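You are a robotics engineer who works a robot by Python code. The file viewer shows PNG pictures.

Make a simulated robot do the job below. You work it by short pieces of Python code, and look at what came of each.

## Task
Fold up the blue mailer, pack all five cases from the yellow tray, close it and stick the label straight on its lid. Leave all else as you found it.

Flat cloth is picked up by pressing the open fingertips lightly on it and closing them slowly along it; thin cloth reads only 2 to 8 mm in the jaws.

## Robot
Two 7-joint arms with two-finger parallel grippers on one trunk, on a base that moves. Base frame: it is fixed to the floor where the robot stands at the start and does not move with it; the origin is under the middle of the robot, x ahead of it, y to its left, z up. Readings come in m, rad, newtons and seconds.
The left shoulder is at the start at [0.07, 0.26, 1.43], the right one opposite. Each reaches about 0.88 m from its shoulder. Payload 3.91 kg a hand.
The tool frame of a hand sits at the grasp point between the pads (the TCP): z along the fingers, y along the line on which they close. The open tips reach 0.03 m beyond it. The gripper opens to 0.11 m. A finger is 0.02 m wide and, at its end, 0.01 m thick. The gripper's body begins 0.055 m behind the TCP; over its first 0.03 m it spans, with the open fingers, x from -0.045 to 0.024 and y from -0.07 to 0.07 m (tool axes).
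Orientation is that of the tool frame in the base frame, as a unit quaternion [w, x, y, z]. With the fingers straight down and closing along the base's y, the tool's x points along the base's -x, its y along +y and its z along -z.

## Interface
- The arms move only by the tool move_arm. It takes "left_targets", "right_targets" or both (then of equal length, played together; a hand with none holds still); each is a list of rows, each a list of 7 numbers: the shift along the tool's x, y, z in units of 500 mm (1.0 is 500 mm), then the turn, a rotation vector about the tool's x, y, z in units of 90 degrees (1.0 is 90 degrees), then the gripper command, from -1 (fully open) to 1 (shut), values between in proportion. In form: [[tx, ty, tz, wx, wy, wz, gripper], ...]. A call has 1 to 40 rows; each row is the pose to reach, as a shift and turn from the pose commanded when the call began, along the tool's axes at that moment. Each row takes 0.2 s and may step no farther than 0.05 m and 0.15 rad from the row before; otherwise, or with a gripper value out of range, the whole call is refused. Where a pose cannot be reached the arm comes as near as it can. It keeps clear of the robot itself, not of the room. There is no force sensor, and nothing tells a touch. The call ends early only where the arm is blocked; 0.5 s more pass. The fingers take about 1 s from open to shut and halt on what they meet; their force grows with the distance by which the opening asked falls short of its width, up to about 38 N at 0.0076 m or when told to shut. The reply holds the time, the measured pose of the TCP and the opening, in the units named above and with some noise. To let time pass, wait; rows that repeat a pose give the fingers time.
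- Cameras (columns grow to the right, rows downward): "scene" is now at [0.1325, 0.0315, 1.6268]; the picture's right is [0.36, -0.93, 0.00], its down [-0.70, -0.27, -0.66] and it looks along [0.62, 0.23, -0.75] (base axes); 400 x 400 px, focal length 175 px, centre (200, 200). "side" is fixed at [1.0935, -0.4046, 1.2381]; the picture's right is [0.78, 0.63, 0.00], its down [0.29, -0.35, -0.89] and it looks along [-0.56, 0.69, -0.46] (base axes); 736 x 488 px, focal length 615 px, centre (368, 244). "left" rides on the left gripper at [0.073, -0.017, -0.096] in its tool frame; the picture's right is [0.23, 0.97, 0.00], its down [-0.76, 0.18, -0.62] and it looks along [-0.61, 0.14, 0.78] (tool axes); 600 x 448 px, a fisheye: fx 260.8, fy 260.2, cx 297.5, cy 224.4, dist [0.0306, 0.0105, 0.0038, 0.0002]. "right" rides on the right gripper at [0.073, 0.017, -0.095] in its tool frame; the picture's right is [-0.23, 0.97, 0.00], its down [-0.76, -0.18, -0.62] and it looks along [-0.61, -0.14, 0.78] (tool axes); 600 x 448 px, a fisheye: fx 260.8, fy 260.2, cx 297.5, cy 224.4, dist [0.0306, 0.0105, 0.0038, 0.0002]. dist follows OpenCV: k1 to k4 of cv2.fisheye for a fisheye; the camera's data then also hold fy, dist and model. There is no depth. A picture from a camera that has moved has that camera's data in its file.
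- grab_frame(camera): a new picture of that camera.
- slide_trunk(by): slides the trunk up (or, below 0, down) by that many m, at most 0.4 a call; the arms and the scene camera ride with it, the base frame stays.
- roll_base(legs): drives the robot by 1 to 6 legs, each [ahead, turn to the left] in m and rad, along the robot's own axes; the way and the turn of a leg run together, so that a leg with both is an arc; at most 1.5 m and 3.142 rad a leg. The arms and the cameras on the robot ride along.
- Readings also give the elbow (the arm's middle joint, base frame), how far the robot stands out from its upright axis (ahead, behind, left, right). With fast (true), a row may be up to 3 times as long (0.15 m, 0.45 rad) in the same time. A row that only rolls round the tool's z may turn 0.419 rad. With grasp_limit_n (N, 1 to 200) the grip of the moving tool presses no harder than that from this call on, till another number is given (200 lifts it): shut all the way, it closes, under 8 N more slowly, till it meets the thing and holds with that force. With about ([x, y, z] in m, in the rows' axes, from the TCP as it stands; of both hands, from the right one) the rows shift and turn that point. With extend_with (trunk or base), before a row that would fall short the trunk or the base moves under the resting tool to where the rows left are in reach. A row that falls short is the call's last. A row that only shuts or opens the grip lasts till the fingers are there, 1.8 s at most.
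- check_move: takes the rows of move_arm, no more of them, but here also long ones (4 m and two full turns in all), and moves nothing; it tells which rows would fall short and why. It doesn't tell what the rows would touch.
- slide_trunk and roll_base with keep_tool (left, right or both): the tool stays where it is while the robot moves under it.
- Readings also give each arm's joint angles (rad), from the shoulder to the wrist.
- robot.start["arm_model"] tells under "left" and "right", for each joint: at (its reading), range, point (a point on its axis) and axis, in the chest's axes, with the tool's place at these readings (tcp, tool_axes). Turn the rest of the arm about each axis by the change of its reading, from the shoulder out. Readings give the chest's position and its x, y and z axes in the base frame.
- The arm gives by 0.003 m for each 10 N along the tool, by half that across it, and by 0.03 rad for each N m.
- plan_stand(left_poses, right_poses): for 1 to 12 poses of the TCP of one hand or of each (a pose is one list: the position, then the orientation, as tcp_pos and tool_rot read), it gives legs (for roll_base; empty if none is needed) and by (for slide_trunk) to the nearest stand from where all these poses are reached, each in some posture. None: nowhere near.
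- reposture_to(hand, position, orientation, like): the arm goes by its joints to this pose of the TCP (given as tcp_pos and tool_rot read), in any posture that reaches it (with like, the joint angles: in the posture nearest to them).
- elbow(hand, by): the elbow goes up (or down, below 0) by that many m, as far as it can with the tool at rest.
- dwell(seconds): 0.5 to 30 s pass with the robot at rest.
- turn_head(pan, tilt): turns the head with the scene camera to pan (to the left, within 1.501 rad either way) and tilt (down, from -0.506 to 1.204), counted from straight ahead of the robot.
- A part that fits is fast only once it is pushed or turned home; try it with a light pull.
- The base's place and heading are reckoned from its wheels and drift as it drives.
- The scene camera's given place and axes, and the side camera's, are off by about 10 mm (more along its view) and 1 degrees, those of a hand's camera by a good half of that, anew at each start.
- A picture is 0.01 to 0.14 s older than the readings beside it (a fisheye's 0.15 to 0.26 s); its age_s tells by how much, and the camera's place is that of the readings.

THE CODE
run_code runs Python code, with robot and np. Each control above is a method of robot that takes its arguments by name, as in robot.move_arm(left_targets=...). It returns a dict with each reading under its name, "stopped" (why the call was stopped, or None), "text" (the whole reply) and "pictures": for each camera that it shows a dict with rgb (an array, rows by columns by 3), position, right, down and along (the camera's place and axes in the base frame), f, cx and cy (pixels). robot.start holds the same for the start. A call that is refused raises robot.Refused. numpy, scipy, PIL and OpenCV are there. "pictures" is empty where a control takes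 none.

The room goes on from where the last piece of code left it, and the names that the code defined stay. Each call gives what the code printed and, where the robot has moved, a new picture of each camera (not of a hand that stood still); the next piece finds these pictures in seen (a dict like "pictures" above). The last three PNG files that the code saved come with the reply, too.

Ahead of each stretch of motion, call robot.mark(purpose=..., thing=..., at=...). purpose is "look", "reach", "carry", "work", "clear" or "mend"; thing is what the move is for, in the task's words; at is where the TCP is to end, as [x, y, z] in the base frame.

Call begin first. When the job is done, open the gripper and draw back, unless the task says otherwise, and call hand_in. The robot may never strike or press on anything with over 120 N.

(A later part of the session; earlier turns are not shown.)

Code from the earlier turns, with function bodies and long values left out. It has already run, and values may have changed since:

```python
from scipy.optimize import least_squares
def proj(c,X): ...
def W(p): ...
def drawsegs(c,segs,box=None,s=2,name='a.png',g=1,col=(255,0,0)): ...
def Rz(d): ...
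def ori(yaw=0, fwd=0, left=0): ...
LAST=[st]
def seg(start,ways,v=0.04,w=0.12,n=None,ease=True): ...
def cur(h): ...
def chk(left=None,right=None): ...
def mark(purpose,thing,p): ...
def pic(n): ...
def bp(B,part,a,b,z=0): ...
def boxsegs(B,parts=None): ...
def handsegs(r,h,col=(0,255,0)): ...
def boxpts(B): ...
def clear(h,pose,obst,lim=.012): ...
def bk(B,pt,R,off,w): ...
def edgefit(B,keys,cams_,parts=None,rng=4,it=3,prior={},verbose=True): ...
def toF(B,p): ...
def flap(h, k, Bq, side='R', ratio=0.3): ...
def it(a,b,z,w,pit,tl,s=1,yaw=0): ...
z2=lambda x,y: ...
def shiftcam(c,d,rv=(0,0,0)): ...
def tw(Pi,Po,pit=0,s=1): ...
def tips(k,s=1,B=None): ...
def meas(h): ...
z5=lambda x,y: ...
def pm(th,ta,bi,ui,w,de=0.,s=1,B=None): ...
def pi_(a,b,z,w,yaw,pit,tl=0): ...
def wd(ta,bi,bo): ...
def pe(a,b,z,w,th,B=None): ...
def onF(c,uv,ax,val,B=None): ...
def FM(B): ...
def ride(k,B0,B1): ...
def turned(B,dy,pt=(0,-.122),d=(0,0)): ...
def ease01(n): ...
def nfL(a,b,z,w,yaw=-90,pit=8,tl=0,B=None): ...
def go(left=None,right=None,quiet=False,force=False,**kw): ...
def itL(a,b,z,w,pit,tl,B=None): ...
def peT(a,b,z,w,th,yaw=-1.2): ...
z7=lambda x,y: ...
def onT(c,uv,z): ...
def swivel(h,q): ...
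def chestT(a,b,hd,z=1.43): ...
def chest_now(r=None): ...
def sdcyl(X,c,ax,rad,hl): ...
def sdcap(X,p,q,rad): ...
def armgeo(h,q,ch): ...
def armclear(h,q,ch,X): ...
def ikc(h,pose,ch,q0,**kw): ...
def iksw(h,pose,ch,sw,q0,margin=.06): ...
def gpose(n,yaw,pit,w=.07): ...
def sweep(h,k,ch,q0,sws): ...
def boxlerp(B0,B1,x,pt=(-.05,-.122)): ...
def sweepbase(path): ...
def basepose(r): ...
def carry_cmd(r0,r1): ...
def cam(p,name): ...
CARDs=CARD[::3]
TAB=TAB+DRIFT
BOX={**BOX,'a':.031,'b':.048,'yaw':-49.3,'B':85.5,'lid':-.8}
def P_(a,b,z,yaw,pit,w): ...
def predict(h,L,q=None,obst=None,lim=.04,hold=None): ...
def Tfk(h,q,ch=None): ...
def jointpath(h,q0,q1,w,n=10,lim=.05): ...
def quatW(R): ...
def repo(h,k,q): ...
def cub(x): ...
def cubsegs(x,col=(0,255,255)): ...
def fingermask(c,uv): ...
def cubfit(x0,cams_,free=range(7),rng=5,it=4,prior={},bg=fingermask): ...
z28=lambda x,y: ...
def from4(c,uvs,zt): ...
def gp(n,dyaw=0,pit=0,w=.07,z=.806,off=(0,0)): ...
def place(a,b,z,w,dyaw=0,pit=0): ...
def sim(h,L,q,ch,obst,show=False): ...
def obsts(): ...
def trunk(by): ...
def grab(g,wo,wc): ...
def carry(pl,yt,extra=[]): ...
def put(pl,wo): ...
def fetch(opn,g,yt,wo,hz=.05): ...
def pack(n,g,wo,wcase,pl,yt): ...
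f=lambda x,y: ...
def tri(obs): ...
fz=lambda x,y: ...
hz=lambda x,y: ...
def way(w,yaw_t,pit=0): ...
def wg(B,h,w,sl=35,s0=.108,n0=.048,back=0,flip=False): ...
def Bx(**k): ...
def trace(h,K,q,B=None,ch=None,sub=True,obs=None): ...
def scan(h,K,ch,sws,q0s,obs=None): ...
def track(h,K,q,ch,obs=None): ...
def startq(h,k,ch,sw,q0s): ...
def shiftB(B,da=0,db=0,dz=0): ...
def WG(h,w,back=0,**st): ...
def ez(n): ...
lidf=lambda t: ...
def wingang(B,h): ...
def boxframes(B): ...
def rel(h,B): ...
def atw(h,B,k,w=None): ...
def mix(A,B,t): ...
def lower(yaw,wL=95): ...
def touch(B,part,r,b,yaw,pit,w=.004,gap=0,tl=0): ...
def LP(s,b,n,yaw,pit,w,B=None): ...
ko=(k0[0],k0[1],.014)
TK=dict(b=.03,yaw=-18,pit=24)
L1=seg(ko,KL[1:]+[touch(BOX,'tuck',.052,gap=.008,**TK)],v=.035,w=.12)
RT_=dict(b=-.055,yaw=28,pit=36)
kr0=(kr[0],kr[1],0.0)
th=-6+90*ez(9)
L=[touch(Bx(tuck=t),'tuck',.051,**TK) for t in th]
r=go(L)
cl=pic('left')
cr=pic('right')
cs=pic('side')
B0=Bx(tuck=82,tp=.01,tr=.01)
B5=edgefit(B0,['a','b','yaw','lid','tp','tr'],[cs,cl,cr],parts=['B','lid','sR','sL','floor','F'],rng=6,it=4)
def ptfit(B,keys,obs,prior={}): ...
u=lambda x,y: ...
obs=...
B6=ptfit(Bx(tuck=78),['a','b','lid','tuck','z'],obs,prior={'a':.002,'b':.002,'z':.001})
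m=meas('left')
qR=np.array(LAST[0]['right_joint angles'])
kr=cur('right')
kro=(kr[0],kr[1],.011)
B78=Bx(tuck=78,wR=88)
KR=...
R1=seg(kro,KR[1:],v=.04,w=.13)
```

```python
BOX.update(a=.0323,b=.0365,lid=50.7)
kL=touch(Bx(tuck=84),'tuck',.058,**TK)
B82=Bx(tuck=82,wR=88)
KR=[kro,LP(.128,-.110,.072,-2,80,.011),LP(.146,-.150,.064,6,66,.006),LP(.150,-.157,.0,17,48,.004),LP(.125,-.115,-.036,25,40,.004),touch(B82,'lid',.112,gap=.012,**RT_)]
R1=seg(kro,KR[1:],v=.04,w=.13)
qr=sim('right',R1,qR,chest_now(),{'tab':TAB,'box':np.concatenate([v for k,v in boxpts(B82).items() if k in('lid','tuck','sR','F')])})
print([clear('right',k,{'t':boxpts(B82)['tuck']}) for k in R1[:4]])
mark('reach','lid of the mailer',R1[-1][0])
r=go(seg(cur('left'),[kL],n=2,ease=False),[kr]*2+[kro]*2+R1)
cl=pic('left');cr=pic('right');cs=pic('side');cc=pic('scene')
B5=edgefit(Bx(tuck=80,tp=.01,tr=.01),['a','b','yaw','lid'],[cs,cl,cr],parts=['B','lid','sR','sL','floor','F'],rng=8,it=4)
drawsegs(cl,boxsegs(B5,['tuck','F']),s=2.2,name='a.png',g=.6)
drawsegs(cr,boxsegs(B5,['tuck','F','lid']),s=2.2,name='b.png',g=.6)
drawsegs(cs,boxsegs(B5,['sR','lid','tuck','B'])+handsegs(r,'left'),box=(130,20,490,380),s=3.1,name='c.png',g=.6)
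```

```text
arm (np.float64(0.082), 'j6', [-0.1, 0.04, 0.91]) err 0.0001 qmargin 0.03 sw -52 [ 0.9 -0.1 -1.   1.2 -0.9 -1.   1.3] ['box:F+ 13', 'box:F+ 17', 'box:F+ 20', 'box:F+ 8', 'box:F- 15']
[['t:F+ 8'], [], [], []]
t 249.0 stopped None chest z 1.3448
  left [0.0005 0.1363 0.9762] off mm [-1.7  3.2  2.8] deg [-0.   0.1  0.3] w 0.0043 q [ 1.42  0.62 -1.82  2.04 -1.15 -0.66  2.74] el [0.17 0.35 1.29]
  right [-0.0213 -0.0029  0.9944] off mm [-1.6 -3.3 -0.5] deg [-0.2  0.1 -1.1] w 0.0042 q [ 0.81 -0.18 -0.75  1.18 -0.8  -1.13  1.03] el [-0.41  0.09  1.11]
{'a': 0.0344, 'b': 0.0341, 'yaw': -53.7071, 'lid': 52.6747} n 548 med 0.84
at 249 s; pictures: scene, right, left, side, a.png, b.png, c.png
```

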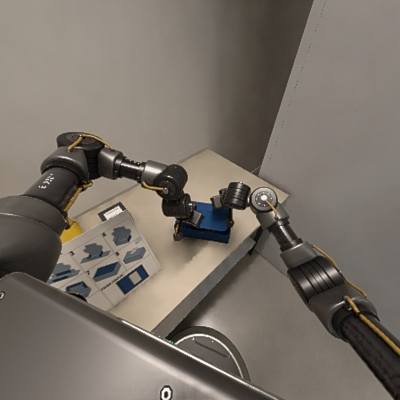

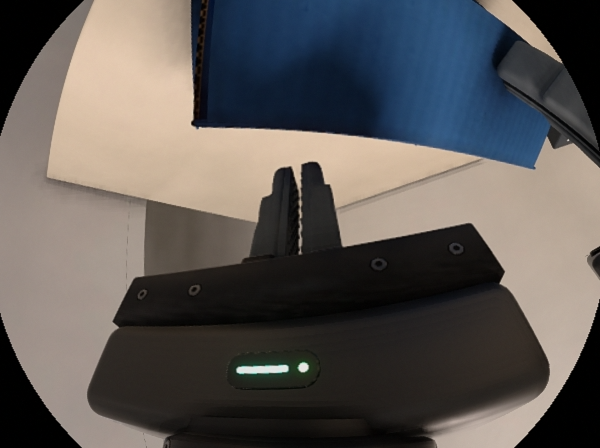

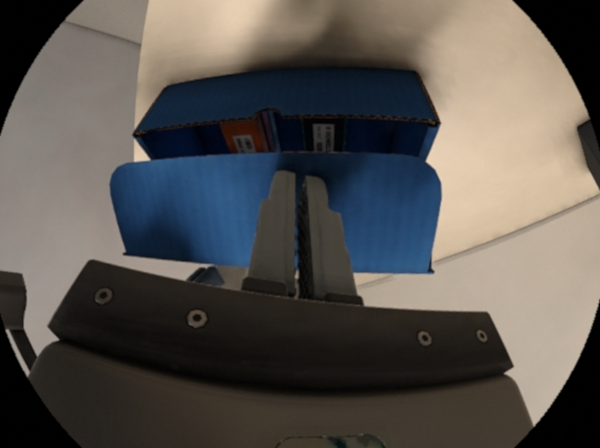

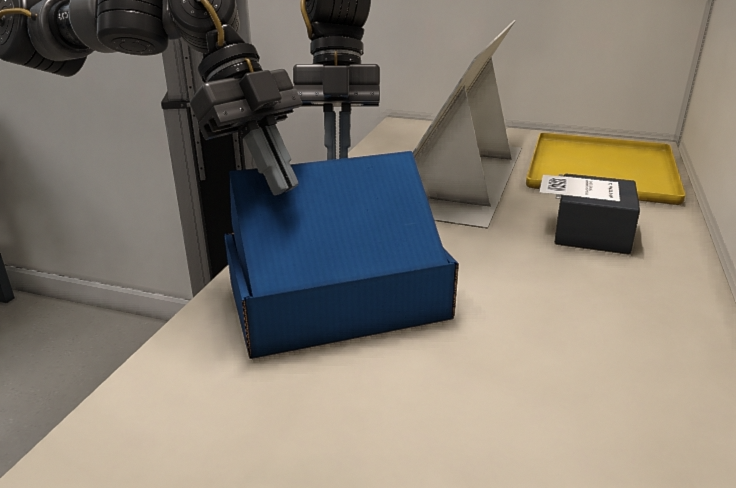

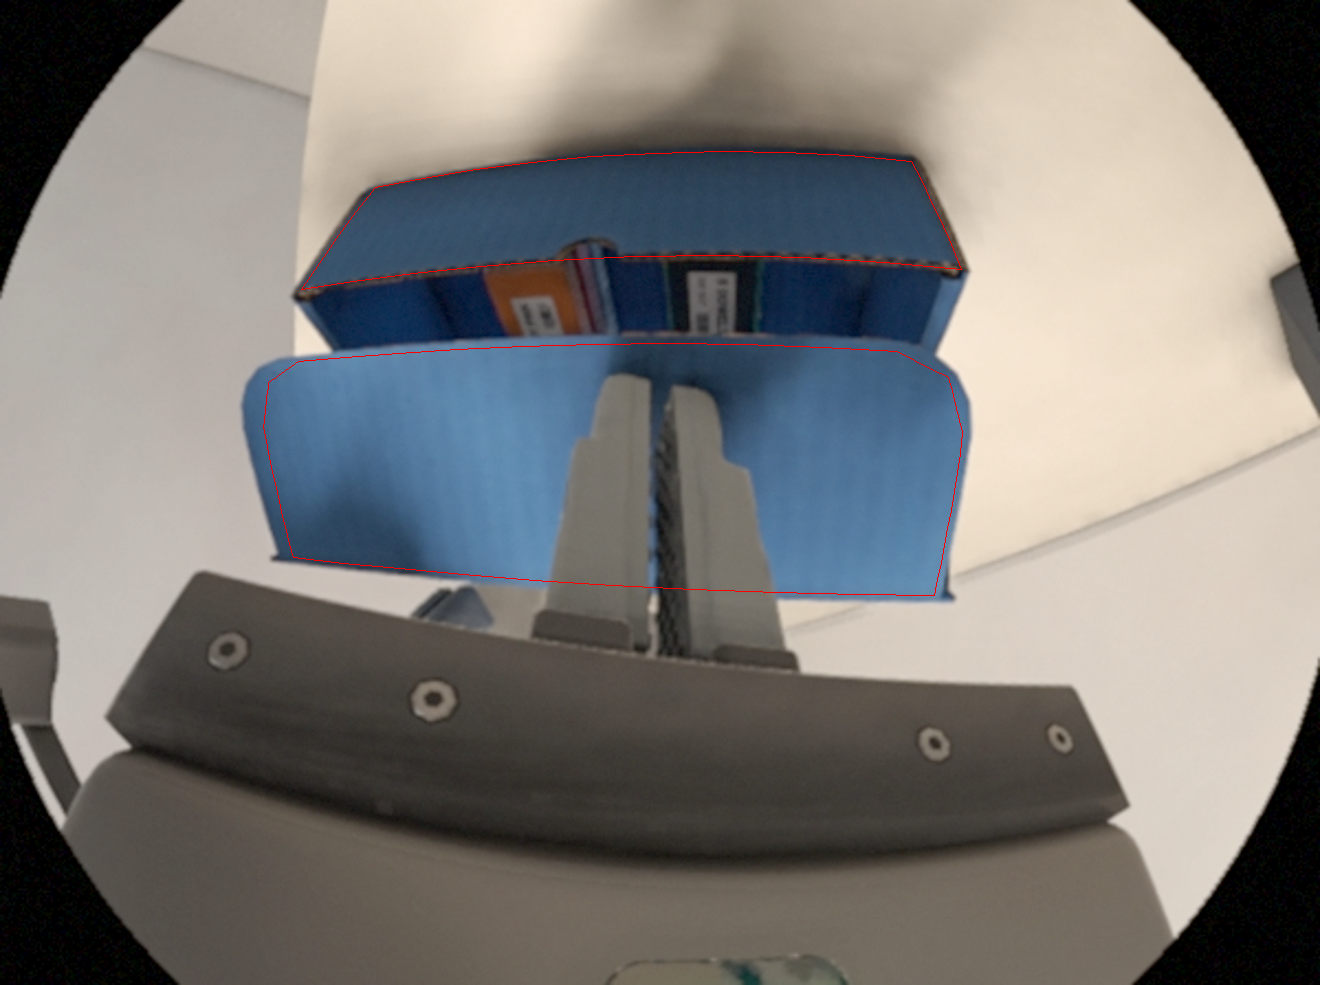

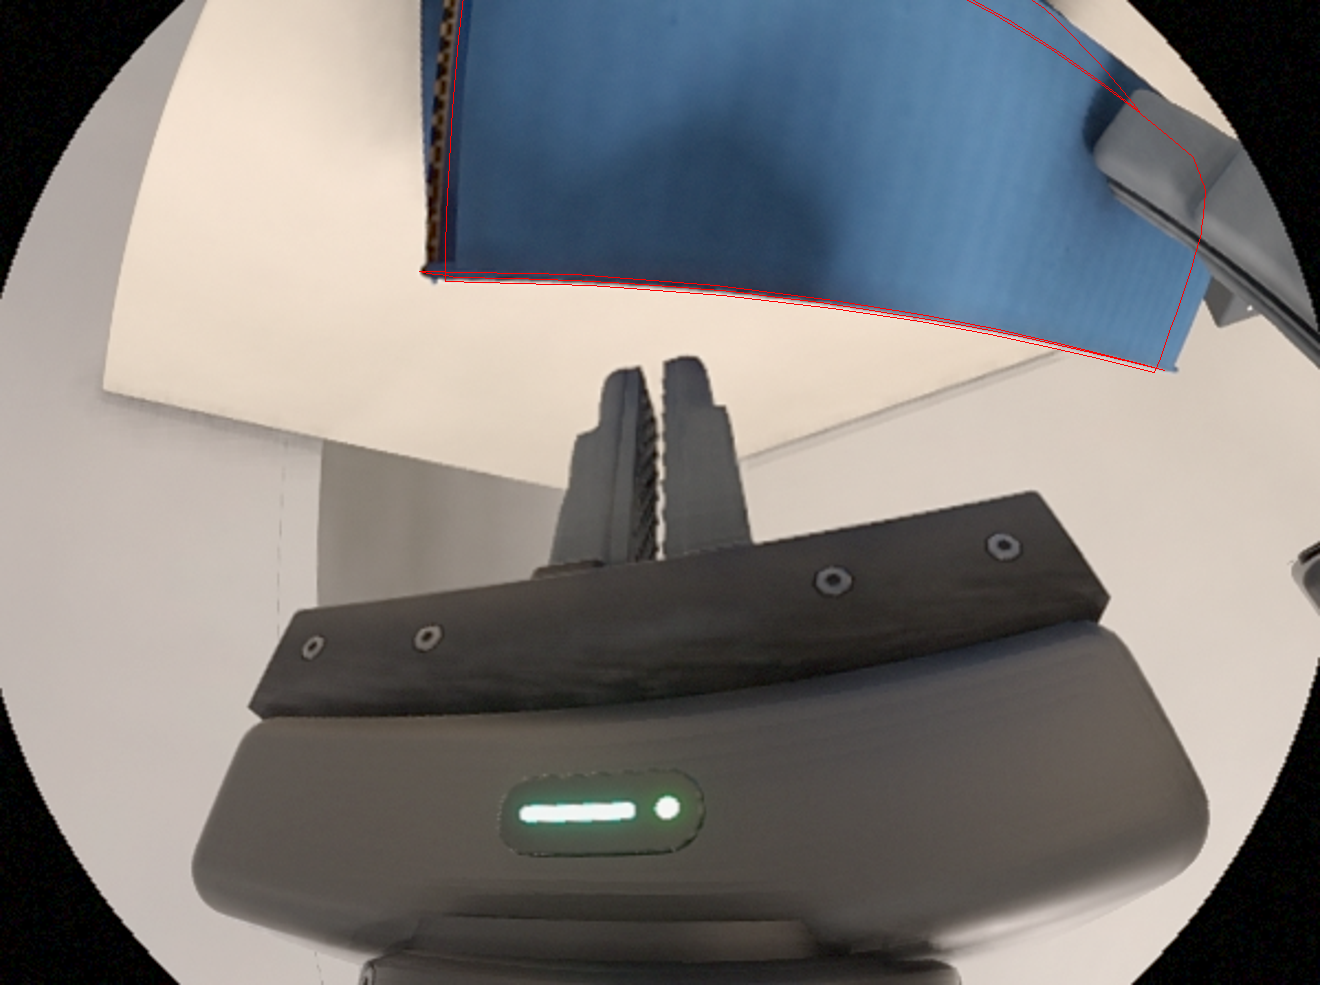

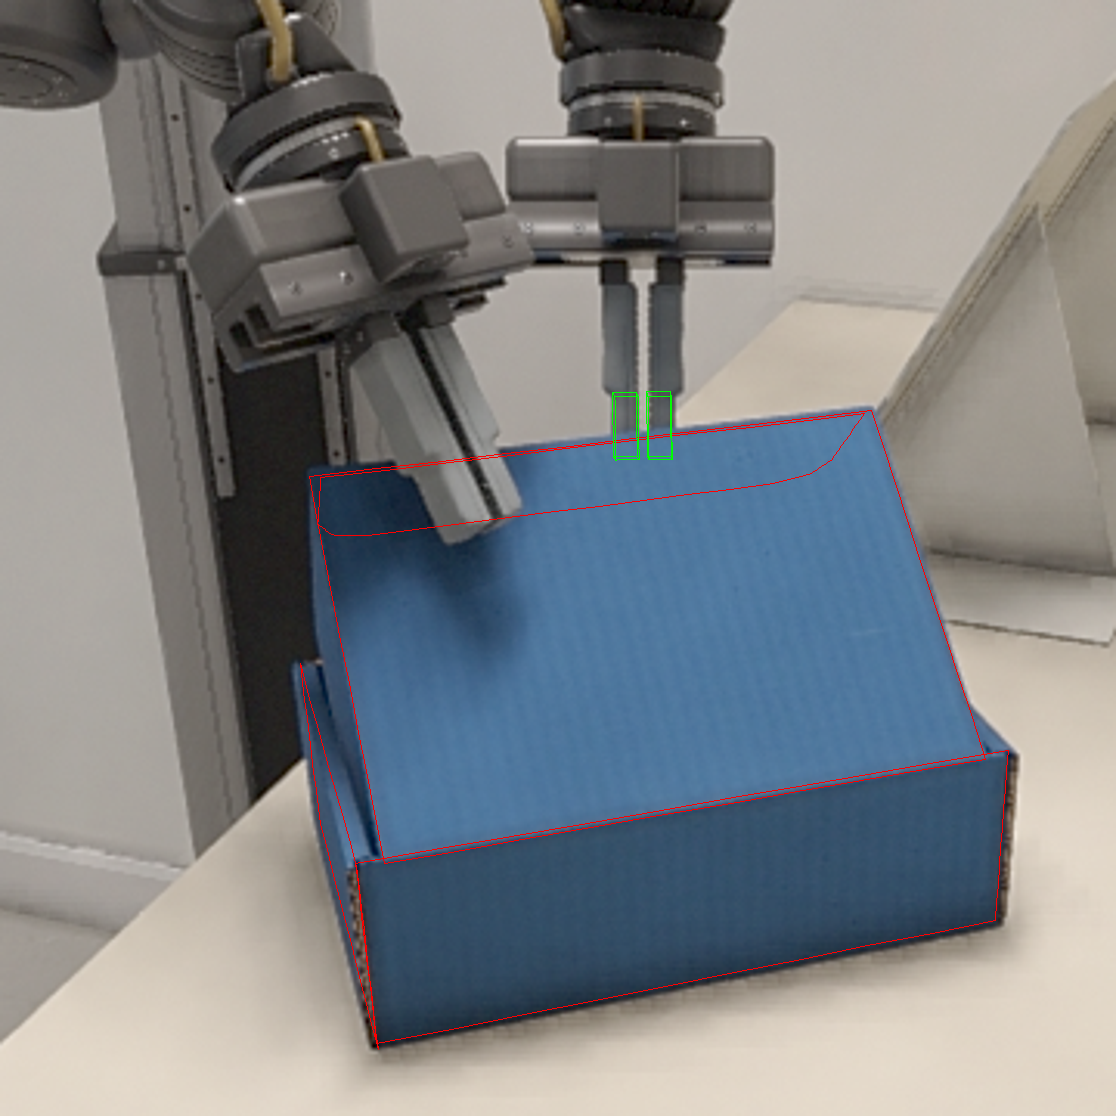

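```python
BOX.update(a=.0333,b=.0355,yaw=-53.4,lid=52.5,tuck=80)
def fk_(l,t,r): return touch(shiftB(Bx(lid=l,tuck=t),.003,0,-.001),'tuck',r,**TK)
def rk_(l,gap=0): return touch(Bx(lid=l),'lid',.112,gap=gap,**RT_)
fin=[(53,84,.056,.005),(54,89,.055,0),(56,96,.054,0),(58.5,102,.053,0),(61,106,.051,0),(62,107,.050,0)]
L=[fk_(*f[:3]) for f in fin];R_=[rk_(f[0],f[3]) for f in fin]
mark('work','lid of the mailer',R_[-1][0]);r=go(L,R_)
cl=pic('left');cr=pic('right');cs=pic('side');cc=pic('scene')
B5=edgefit(Bx(lid=62,tuck=105),['a','b','yaw','lid'],[cs,cl],parts=['B','lid','sR','sL','floor','F'],rng=8,it=4)
drawsegs(cl,boxsegs(B5,['tuck','F']),s=2.2,name='a.png',g=.6)
drawsegs(cr,boxsegs(B5,['tuck','F','lid']),s=2.2,name='b.png',g=.6)
```

```text
t 251.5 stopped None chest z 1.3445
  left [0.0072 0.126  0.9384] off mm [-2.4  1.9  2.5] deg [ 0.  -0.  -0.1] w 0.0044 q [ 1.35  0.62 -1.85  1.93 -1.02 -0.68  2.58] el [0.17 0.35 1.26]
  right [-0.034   0.0144  0.9671] off mm [-1.5 -3.6 -0.8] deg [ 0.   0.5 -1.2] w 0.0042 q [ 0.76 -0.14 -0.83  1.24 -0.77 -1.12  1.07] el [-0.43  0.09  1.09]
{'a': 0.0451, 'b': 0.0096, 'yaw': -56.7973, 'lid': 67.5378} n 422 med 0.88
at 251 s; pictures: scene, right, left, side, a.png, b.png
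```

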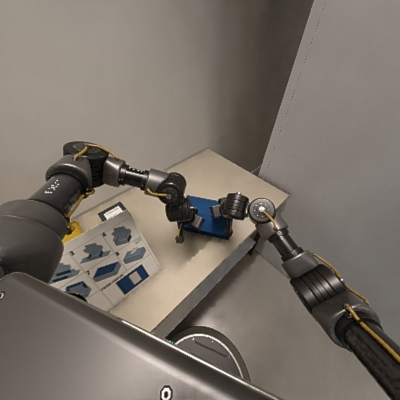

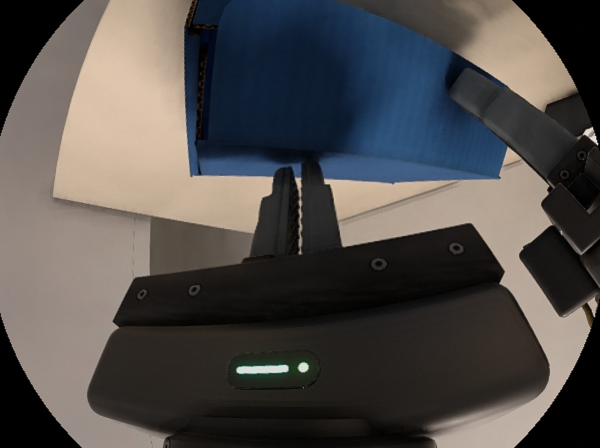

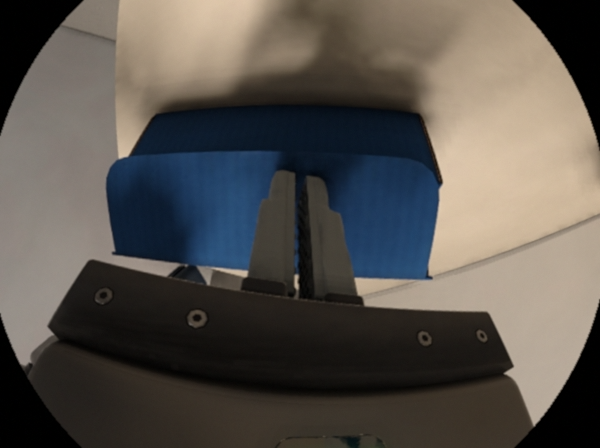

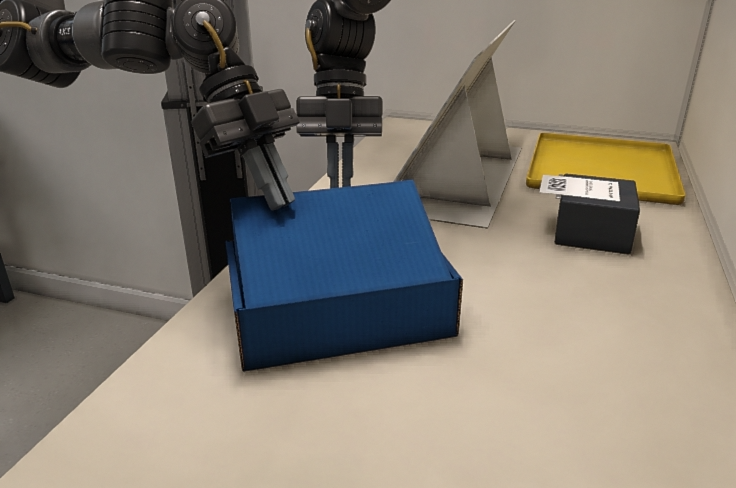

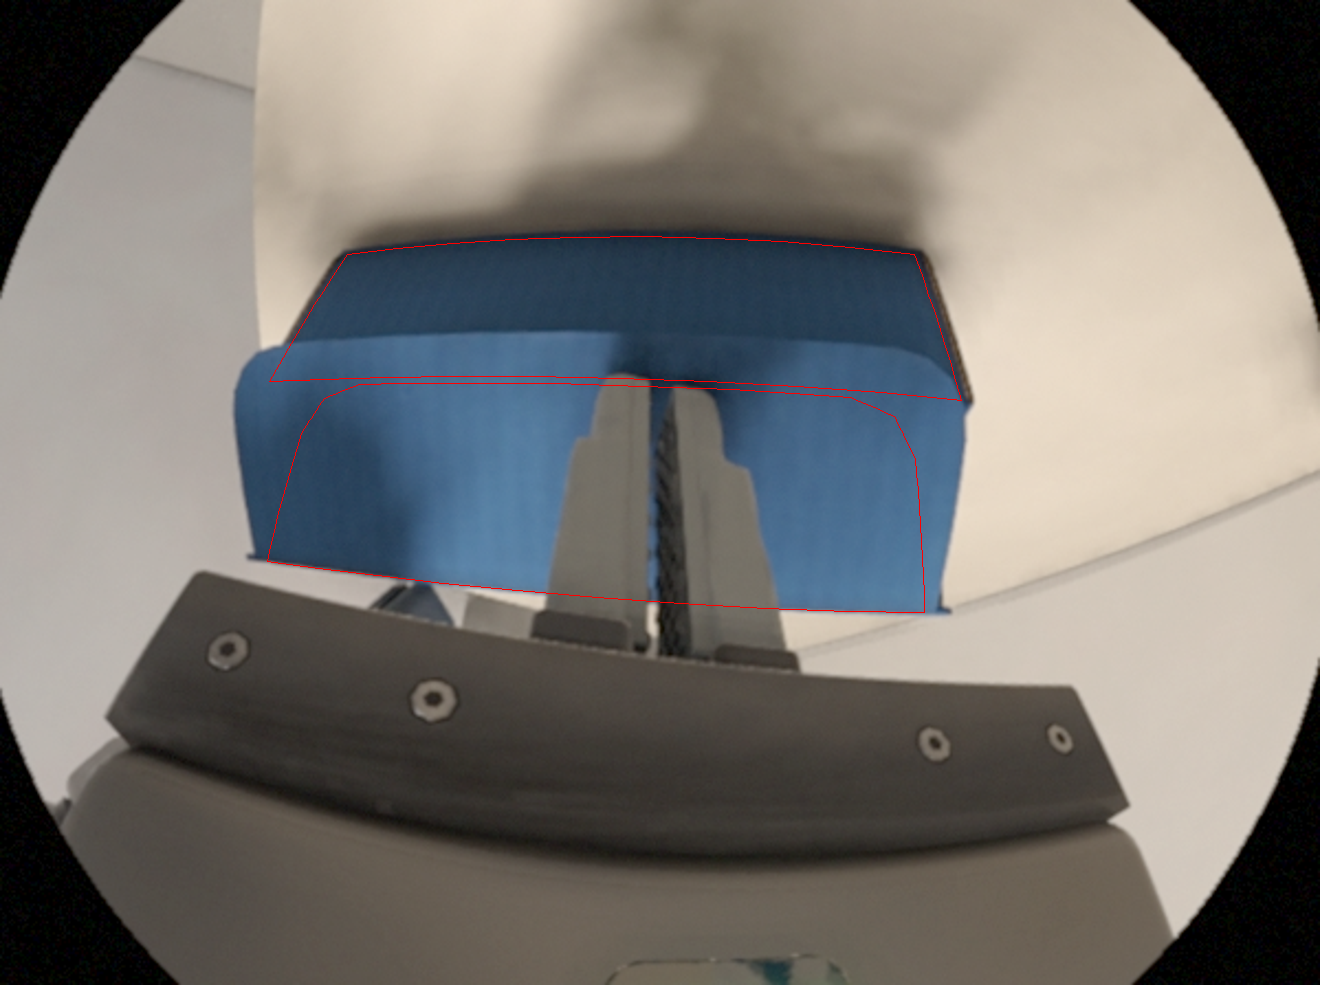

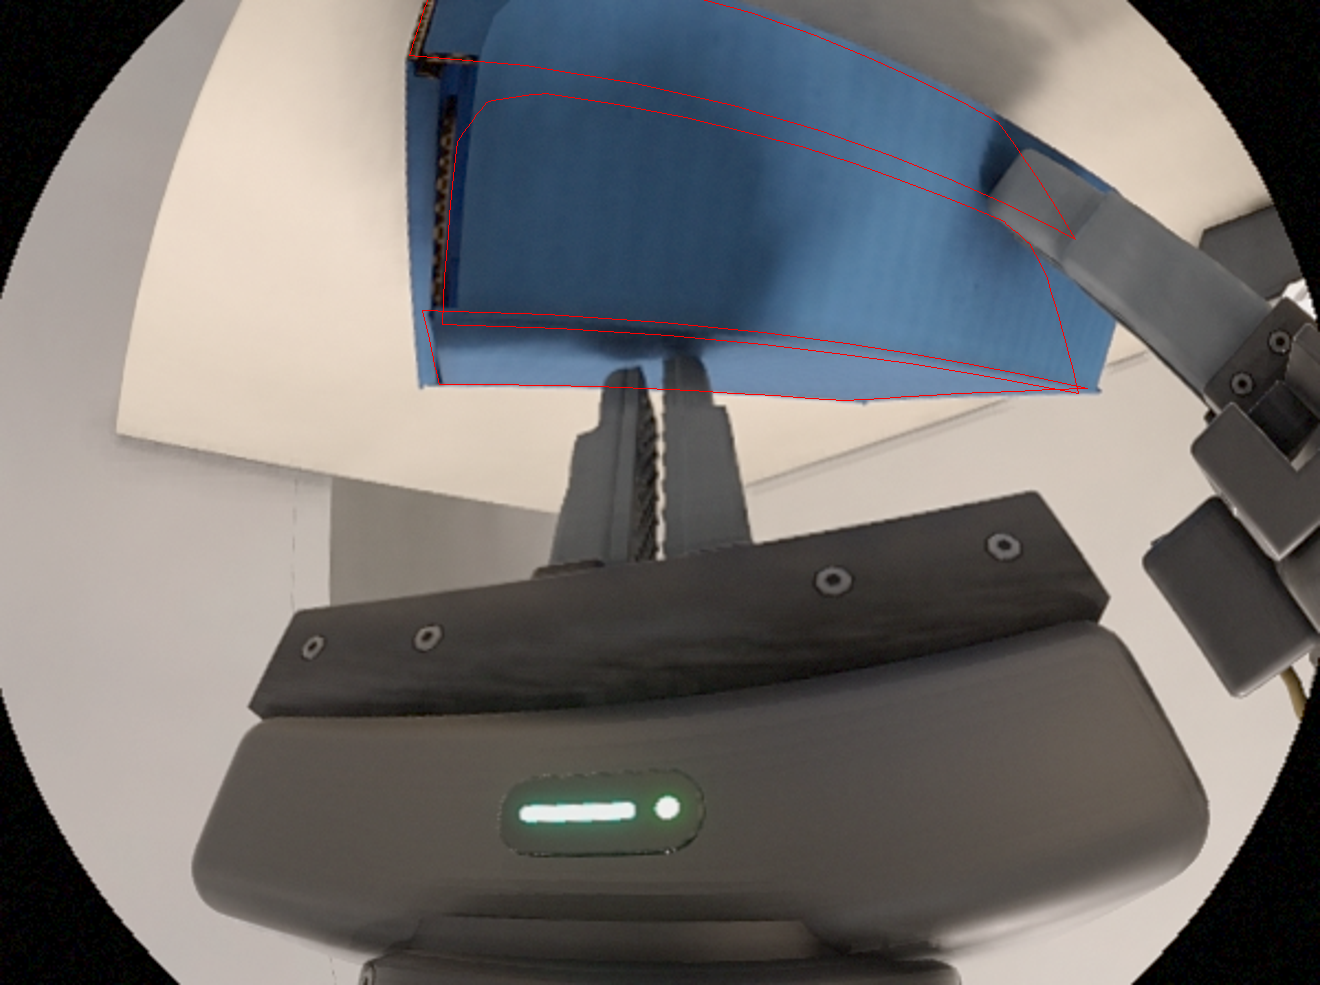

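```python
B5=edgefit(B5,['a','b','yaw','lid'],[cs,cl,cr],parts=['B','lid','sR','sL','floor','F'],rng=4,it=3)
obs=[(cl,'lid',(.159,-.114,-.002),u(248,556)),(cl,'lid',(.159,.114,-.002),u(950,611)),(cl,'tuck',(.071,.02,-.003),u(560,331),(0,1,0)),(cl,'tuck',(.071,.07,-.003),u(840,343),(0,1,0)),(cl,'tuck',(.071,-.06,-.003),u(375,338),(0,1,0)),(cl,'tuck',(.048,-.11,-.003),u(234,405),(1,0,0)),(cl,'tuck',(.048,.11,-.003),u(966,435),(1,0,0))]
b0=dict(B5);b0['tuck']=75
B6=ptfit(b0,['a','b','lid','tuck','z'],obs,prior={'a':.002,'b':.002,'z':.001})
BOX.update(a=B5['a']-.0005,b=B5['b']+.001,yaw=B5['yaw'],lid=66.8,tuck=B6['tuck'],wR=89,wL=89)
print('tuck tip',np.round(toF(BOX,bp(BOX,'tuck',.071,0,-.003)),4),'wall top',np.round(toF(BOX,bp(BOX,'F',-.0775,0,0)),4),'hinge',np.round(toF(BOX,bp(BOX,'B',.0795,0,-.003)),4))
for h,part in(('left','tuck'),('right','lid')):
    m=meas(h);M=np.linalg.inv(boxframes(BOX)[part]);print(h,[np.round((M@np.r_[m[0]+m[1]@[sx*.01,sy*.012,.03],1])[:3],4) for sx in(1,-1) for sy in(1,-1)])
qL=np.array(LAST[0]['left_joint angles']);qR=np.array(LAST[0]['right_joint angles']);ch=chest_now()
def FP(a,b,z,R,w,off=None): return bk(BOX,[a,b,z],R,[0,0,.03] if off is None else off,w)
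Rb=ori(-90,24,-8);print(np.round(Rb,2))
def stop_(gap=0,b=.0,dz=0,w=.03): return FP(.0865+gap,b,.080+dz,Rb,w,[0,-(w/2+.01)*np.sign(Rb[0,1]),.014])
KL=[cur('left'),FP(-.115,.05,.14,ori(0,0)@np.eye(3) if 0 else Rz(-22)@ori(0,22),.004),FP(-.08,.085,.19,Rz(-45)@ori(0,15),.015),FP(.02,.06,.17,ori(-75,18,-8),.03),stop_(.016,.01,.03),stop_(.004,0,0)]
L=seg(KL[0],KL[1:],v=.045,w=.14)
_=sim('left',L,qL,ch,{'card':CARDs,'box':np.concatenate([v for k,v in boxpts(BOX).items() if k in('lid','tuck','B')])},show=True)
print(clear('left',KL[-1],{'box':boxpts(Bx(lid=55))['lid']},.03));_=chk(L)
```

```text
{'a': 0.0455, 'b': 0.0103, 'yaw': -56.611, 'lid': 67.5692} n 543 med 1.02
{'a': 0.0435, 'b': 0.0139, 'lid': 67.506, 'tuck': 70.147, 'z': 0.8034} [-0.1 -0.4 -0.3 -1.1  0.6  0.5  0.3  0.2  0.3 -1.   1.8  0.4]
tuck tip [-0.1113  0.      0.0909] wall top [-0.0822  0.      0.0755] hinge [0.0839 0.     0.0775]
left [array([ 0.0611,  0.0425, -0.0115]), array([ 0.0654,  0.0193, -0.0159]), array([ 0.043 ,  0.0378, -0.0045]), array([ 0.0473,  0.0146, -0.0089])]
right [array([ 0.1392, -0.0493, -0.0023]), array([ 0.1283, -0.07  , -0.0073]), array([ 0.1311, -0.0411, -0.0187]), array([ 0.1202, -0.0619, -0.0237])]
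[[-0.    0.91  0.41]
 [ 0.99  0.06 -0.13]
 [-0.14  0.4  -0.9 ]]
[0.015 0.138 0.955] sw 112 j6 130 [ 1.4  0.7 -1.8  2.  -1.  -0.6  2.5] ['box:f+ 19']
[0.029 0.145 0.983] sw 112 j6 124 [ 1.5  0.7 -1.8  2.  -1.  -0.5  2.4] []
[0.047 0.142 1.005] sw 112 j6 125 [ 1.5  0.8 -1.8  2.  -1.1 -0.3  2.2] []
[0.065 0.137 1.019] sw 112 j6 132 [ 1.6  0.8 -1.8  1.9 -1.1 -0.2  2. ] []
[0.078 0.127 1.022] sw 113 j6 138 [ 1.6  0.8 -1.8  1.8 -1.1 -0.1  1.8] []
[0.087 0.109 1.019] sw 114 j6 147 [ 1.6  0.7 -1.8  1.7 -1.1 -0.1  1.7] []
[0.094 0.085 1.013] sw 116 j6 159 [ 1.6  0.7 -1.9  1.7 -1.  -0.2  1.5] []
[0.101 0.054 1.006] sw 117 j6 175 [ 1.6  0.6 -1.9  1.6 -1.  -0.2  1.4] []
[0.108 0.015 0.995] sw 120 j6 172 [ 1.6  0.5 -1.9  1.4 -0.9 -0.2  1.2] []
[ 0.115 -0.026  0.98 ] sw 123 j6 158 [ 1.5  0.4 -2.   1.2 -0.8 -0.1  1. ] []
[ 0.12  -0.065  0.959] sw 129 j6 143 [ 1.5  0.3 -2.   1.  -0.7 -0.   0.9] []
[ 0.117 -0.081  0.922] sw 134 j6 113 [ 1.4  0.2 -2.1  0.8 -0.7  0.   0.9] []
[ 0.107 -0.077  0.906] sw 133 j6 94 [ 1.4  0.2 -2.1  0.8 -0.7  0.   0.9] ['box:f- 8', 'box:F- 8']
arm (np.float64(0.094), 'j6', [0.11, -0.08, 0.91]) err 0.0000 qmargin 0.38 sw 133 [ 1.4  0.2 -2.1  0.8 -0.7  0.   0.9] ['box:F- 8', 'box:f+ 19', 'box:f- 8']
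['box:body 10', 'box:body2 22', 'box:f- 9', 'box:F- 7']
check: every row is in reach
at 251 s; pictures: scene, side
```

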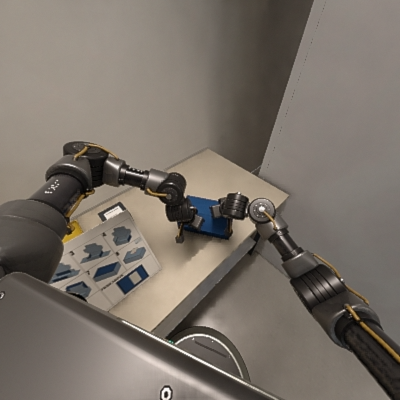

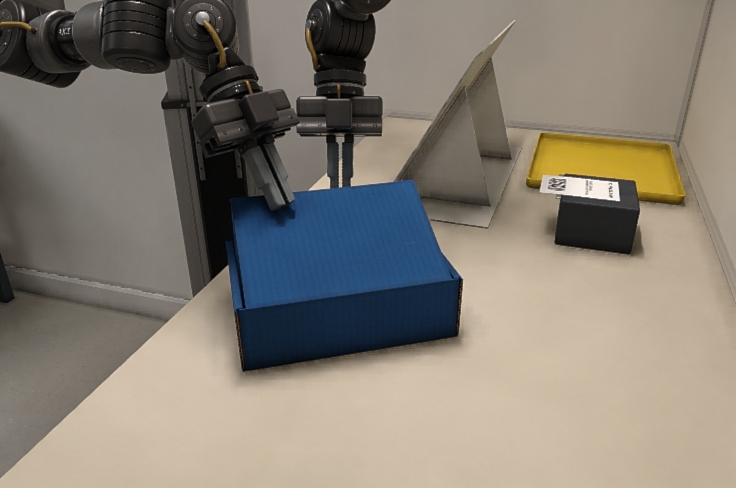

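```python
Rb=ori(-90,20,-8)
def stop_(gap=0,b=.0,dz=0,w=.03): return FP(.0845+gap,b,.078+dz,Rb,w,[0,-(w/2+.01)*np.sign(Rb[0,1]),.015])
KL=[cur('left'),FP(-.113,.05,.145,Rz(-24)@ori(0,22),.004),FP(-.07,.08,.18,Rz(-48)@ori(0,14),.015),FP(.03,.05,.15,ori(-78,17,-8),.03),stop_(.014,.005,.028),stop_(.002,-.003,0)]
L=seg(KL[0],KL[1:],v=.045,w=.14)
_=sim('left',L,qL,ch,{'card':CARDs,'box':np.concatenate([v for k,v in boxpts(Bx(tuck=45)).items() if k in('lid','tuck','B')])})
mark('mend','mailer, held from behind',L[-1][0]);r=go(L)
cl=pic('left');cr=pic('right');cs=pic('side');cc=pic('scene')
B5=edgefit(Bx(tuck=45),['a','b','yaw','lid'],[cs],parts=['B','lid','sR','sL','floor'],rng=5,it=3)
drawsegs(cl,boxsegs(B5,['B','lid']),s=2.2,name='a.png',g=.6)
drawsegs(cr,boxsegs(B5,['tuck','F','lid']),s=2.2,name='b.png',g=.6)
drawsegs(cs,boxsegs(B5,['sR','lid','tuck','B'])+handsegs(r,'left'),box=(170,100,500,400),s=3.6,name='c.png',g=.6)
```

```text
arm (np.float64(0.101), 'j6', [0.1, -0.08, 0.9]) err 0.0000 qmargin 0.39 sw 140 [ 1.4  0.1 -2.1  0.7 -0.7  0.2  0.9] ['box:F- 6', 'box:f+ 2', 'box:f- 18', 'box:f- 3', 'box:f- 4']
t 254.4 stopped None chest z 1.3459
  left [ 0.104  -0.0769  0.9031] off mm [ 1.2 -0.7 -0.3] deg [-0.1 -0.1 -0.1] w 0.0301 q [ 1.34  0.15 -2.03  0.62 -0.73  0.12  0.78] el [0.04 0.23 1.25]
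  right [-0.0336  0.014   0.9654] off mm [-1.1 -4.  -2.5] deg [ 0.   0.5 -1.2] w 0.0041 q [ 0.76 -0.14 -0.83  1.24 -0.76 -1.11  1.07] el [-0.43  0.09  1.09]
{'a': 0.046, 'b': 0.006, 'yaw': -57.1782, 'lid': 65.1691} n 225 med 0.63
at 254 s; pictures: scene, left, side, a.png, b.png, c.png
```

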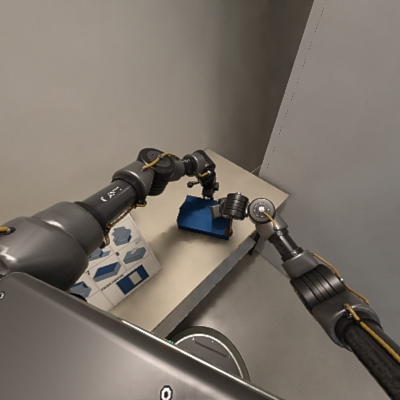

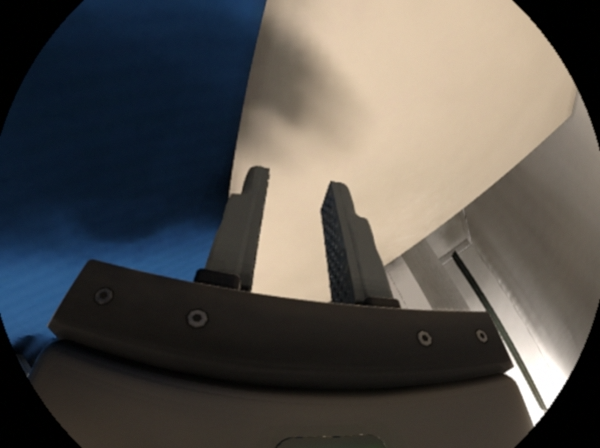

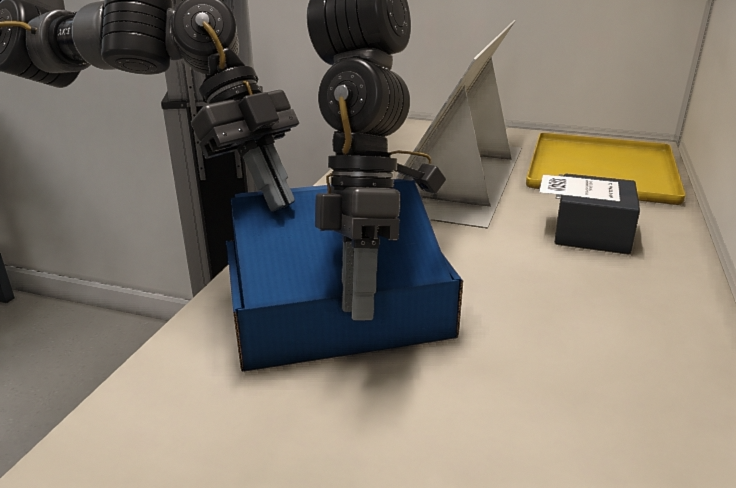

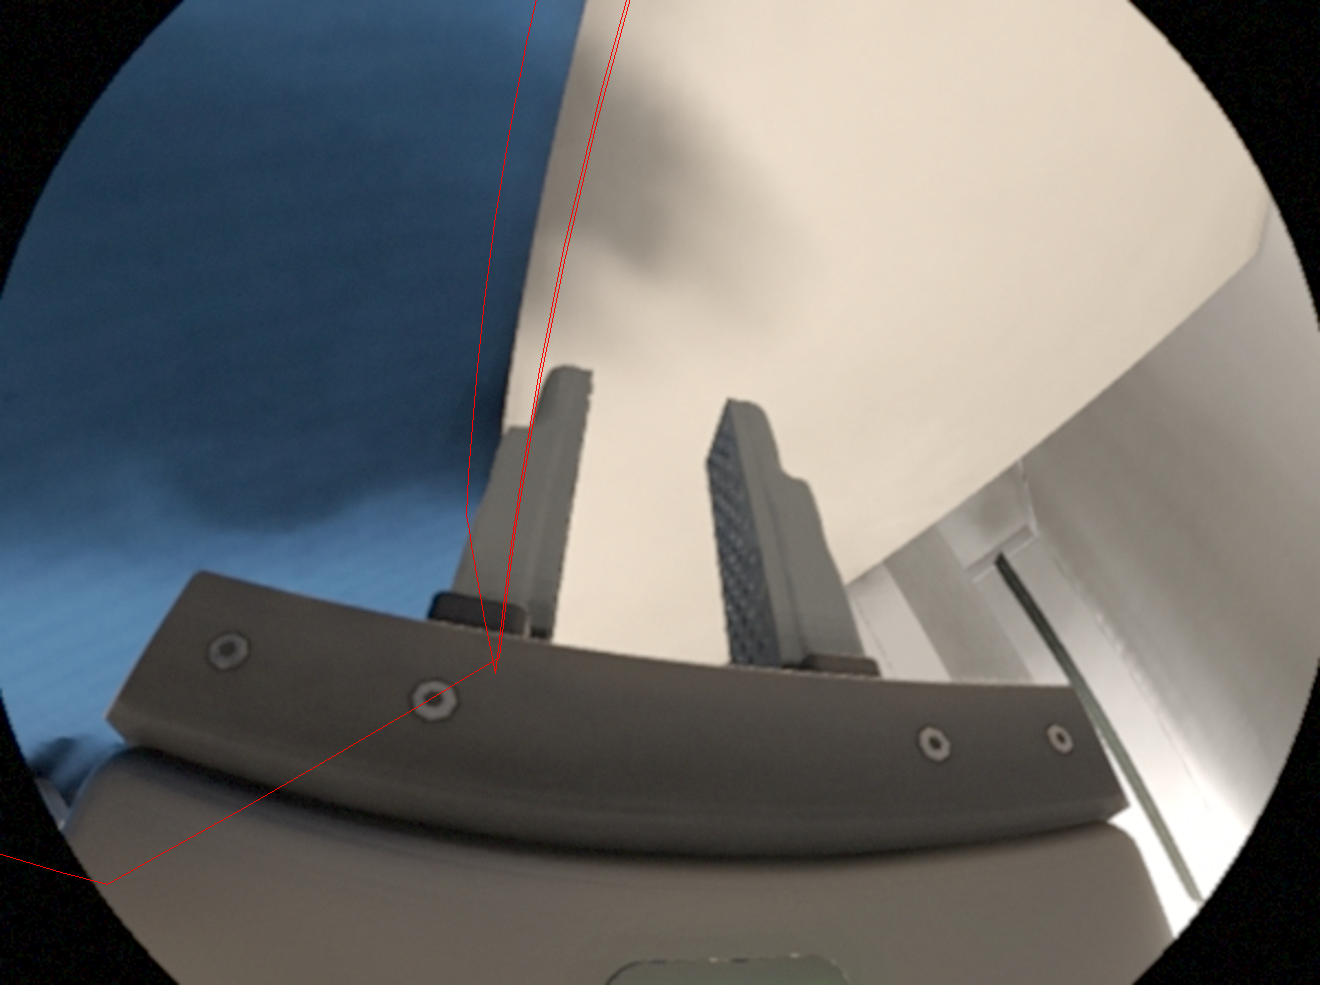

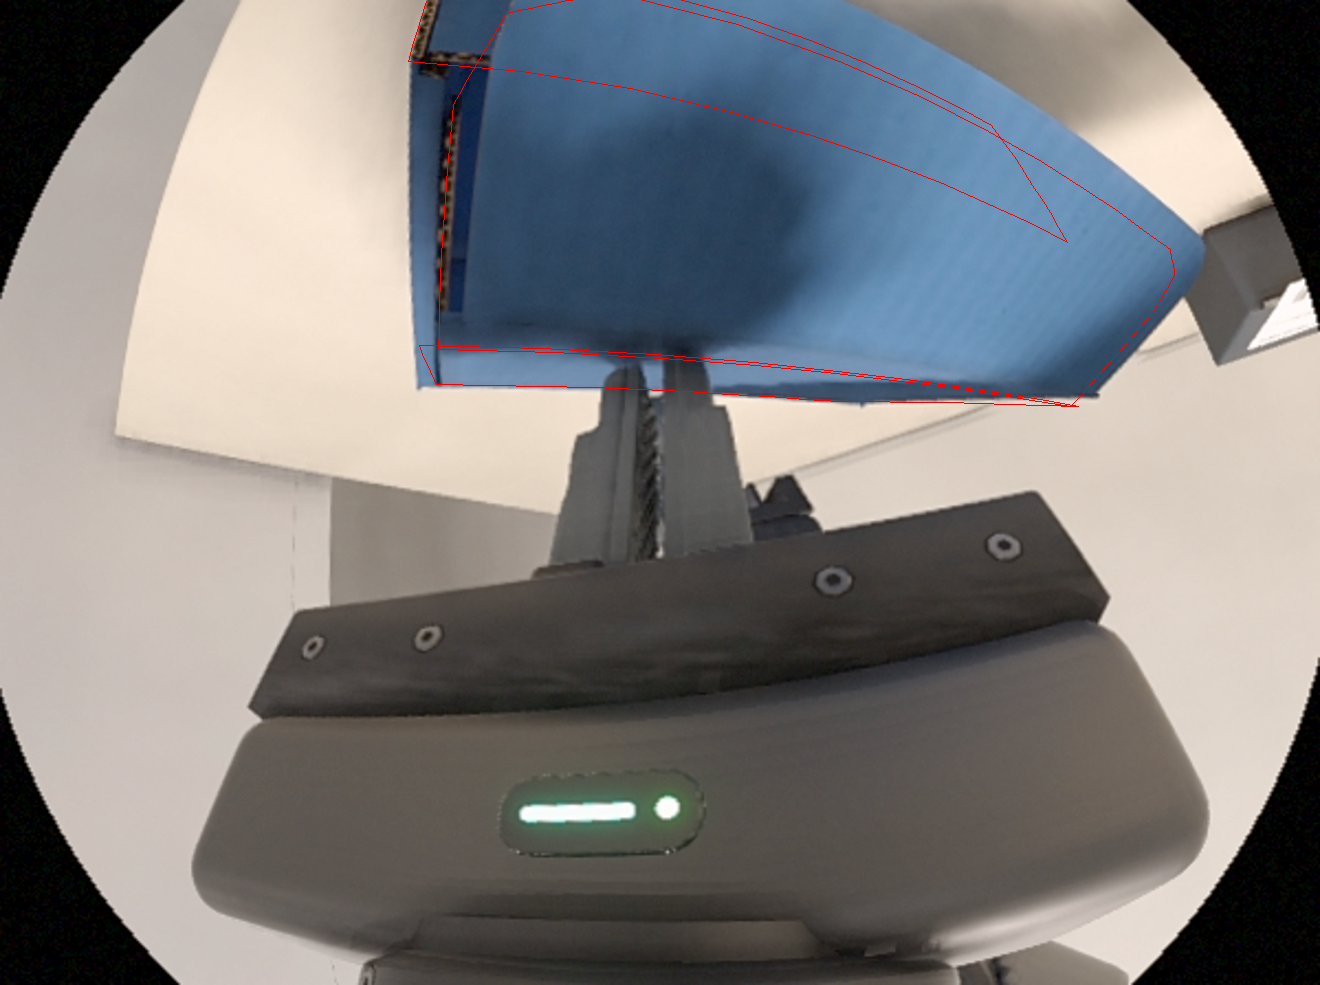

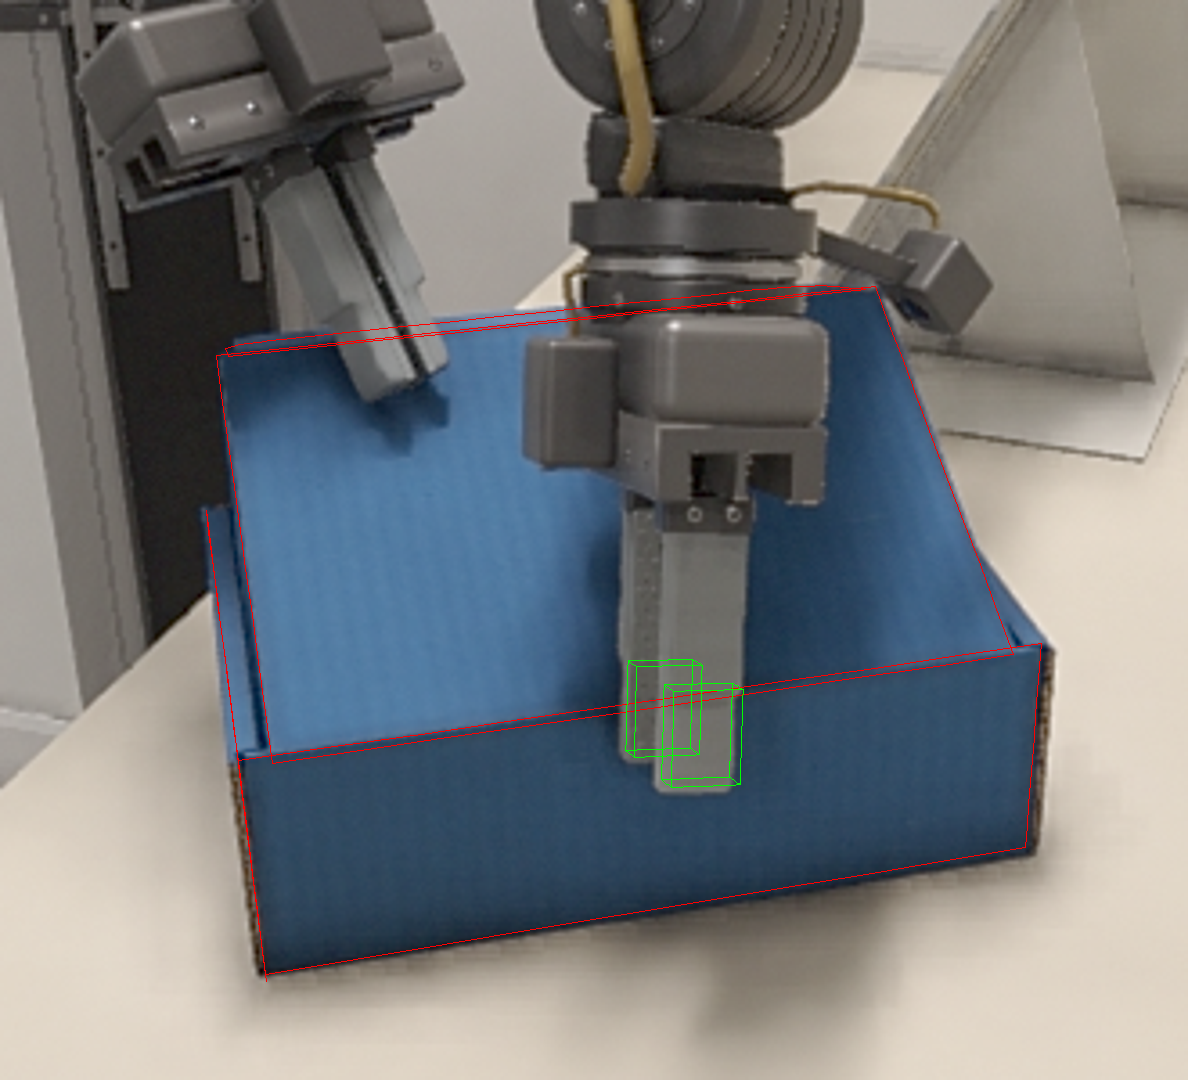

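```python
print([np.round(toF(BOX,onT(cl,u(*p),.803+.078)),4) for p in[(585,3),(560,120),(530,270),(505,410)]])
m=meas('left');print('finger outer',[np.round(toF(BOX,m[0]+m[1]@[sx*.01,-(.015+.01),z]),4) for sx in(1,-1) for z in(.03,.015,.003)])
obs=[(cr,'tuck',(.071,.05,-.003),u(1000,80),(0,1,0)),(cr,'tuck',(.071,.0,-.003),u(870,6),(0,1,0)),(cr,'tuck',(.03,.11,-.003),u(1150,338),(1,0,0)),(cr,'tuck',(.04,-.11,-.003),u(483,130),(1,0,0)),(cr,'lid',(.159,.114,-.002),u(1099,395)),(cr,'F',(-.0775,-.1235,-.002),u(420,58))]
B6=ptfit(Bx(tuck=38),['a','b','lid','tuck'],obs,prior={'a':.002,'b':.002,'lid':1})
B7=edgefit(Bx(tuck=38),['a','b','yaw','lid','B'],[cs,cl,cr],parts=['B','lid','sR','sL','floor'],rng=12,it=4,prior={'B':3})
```

```text
[array([0.0809, 0.0787, 0.078 ]), array([0.0811, 0.0608, 0.078 ]), array([0.0808, 0.0346, 0.078 ]), array([0.0799, 0.0031, 0.078 ])]
finger outer [array([0.093 , 0.0057, 0.0623]), array([0.0878, 0.0076, 0.0763]), array([0.0837, 0.0092, 0.0874]), array([ 0.0929, -0.0142,  0.0651]), array([ 0.0878, -0.0122,  0.079 ]), array([ 0.0837, -0.0106,  0.0902])]
{'a': 0.049, 'b': 0.0114, 'lid': 67.6829, 'tuck': 34.9465} [ 0.7  1.3 -0.2 -1.8 -2.4 -2.2  3.6 -4.   2.   0.1  0.9]
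{'a': 0.0469, 'b': 0.005, 'yaw': -57.5168, 'lid': 58.0199, 'B': 96.0531} n 470 med 1.62
at 254 s; pictures: none, as the robot has not moved
```

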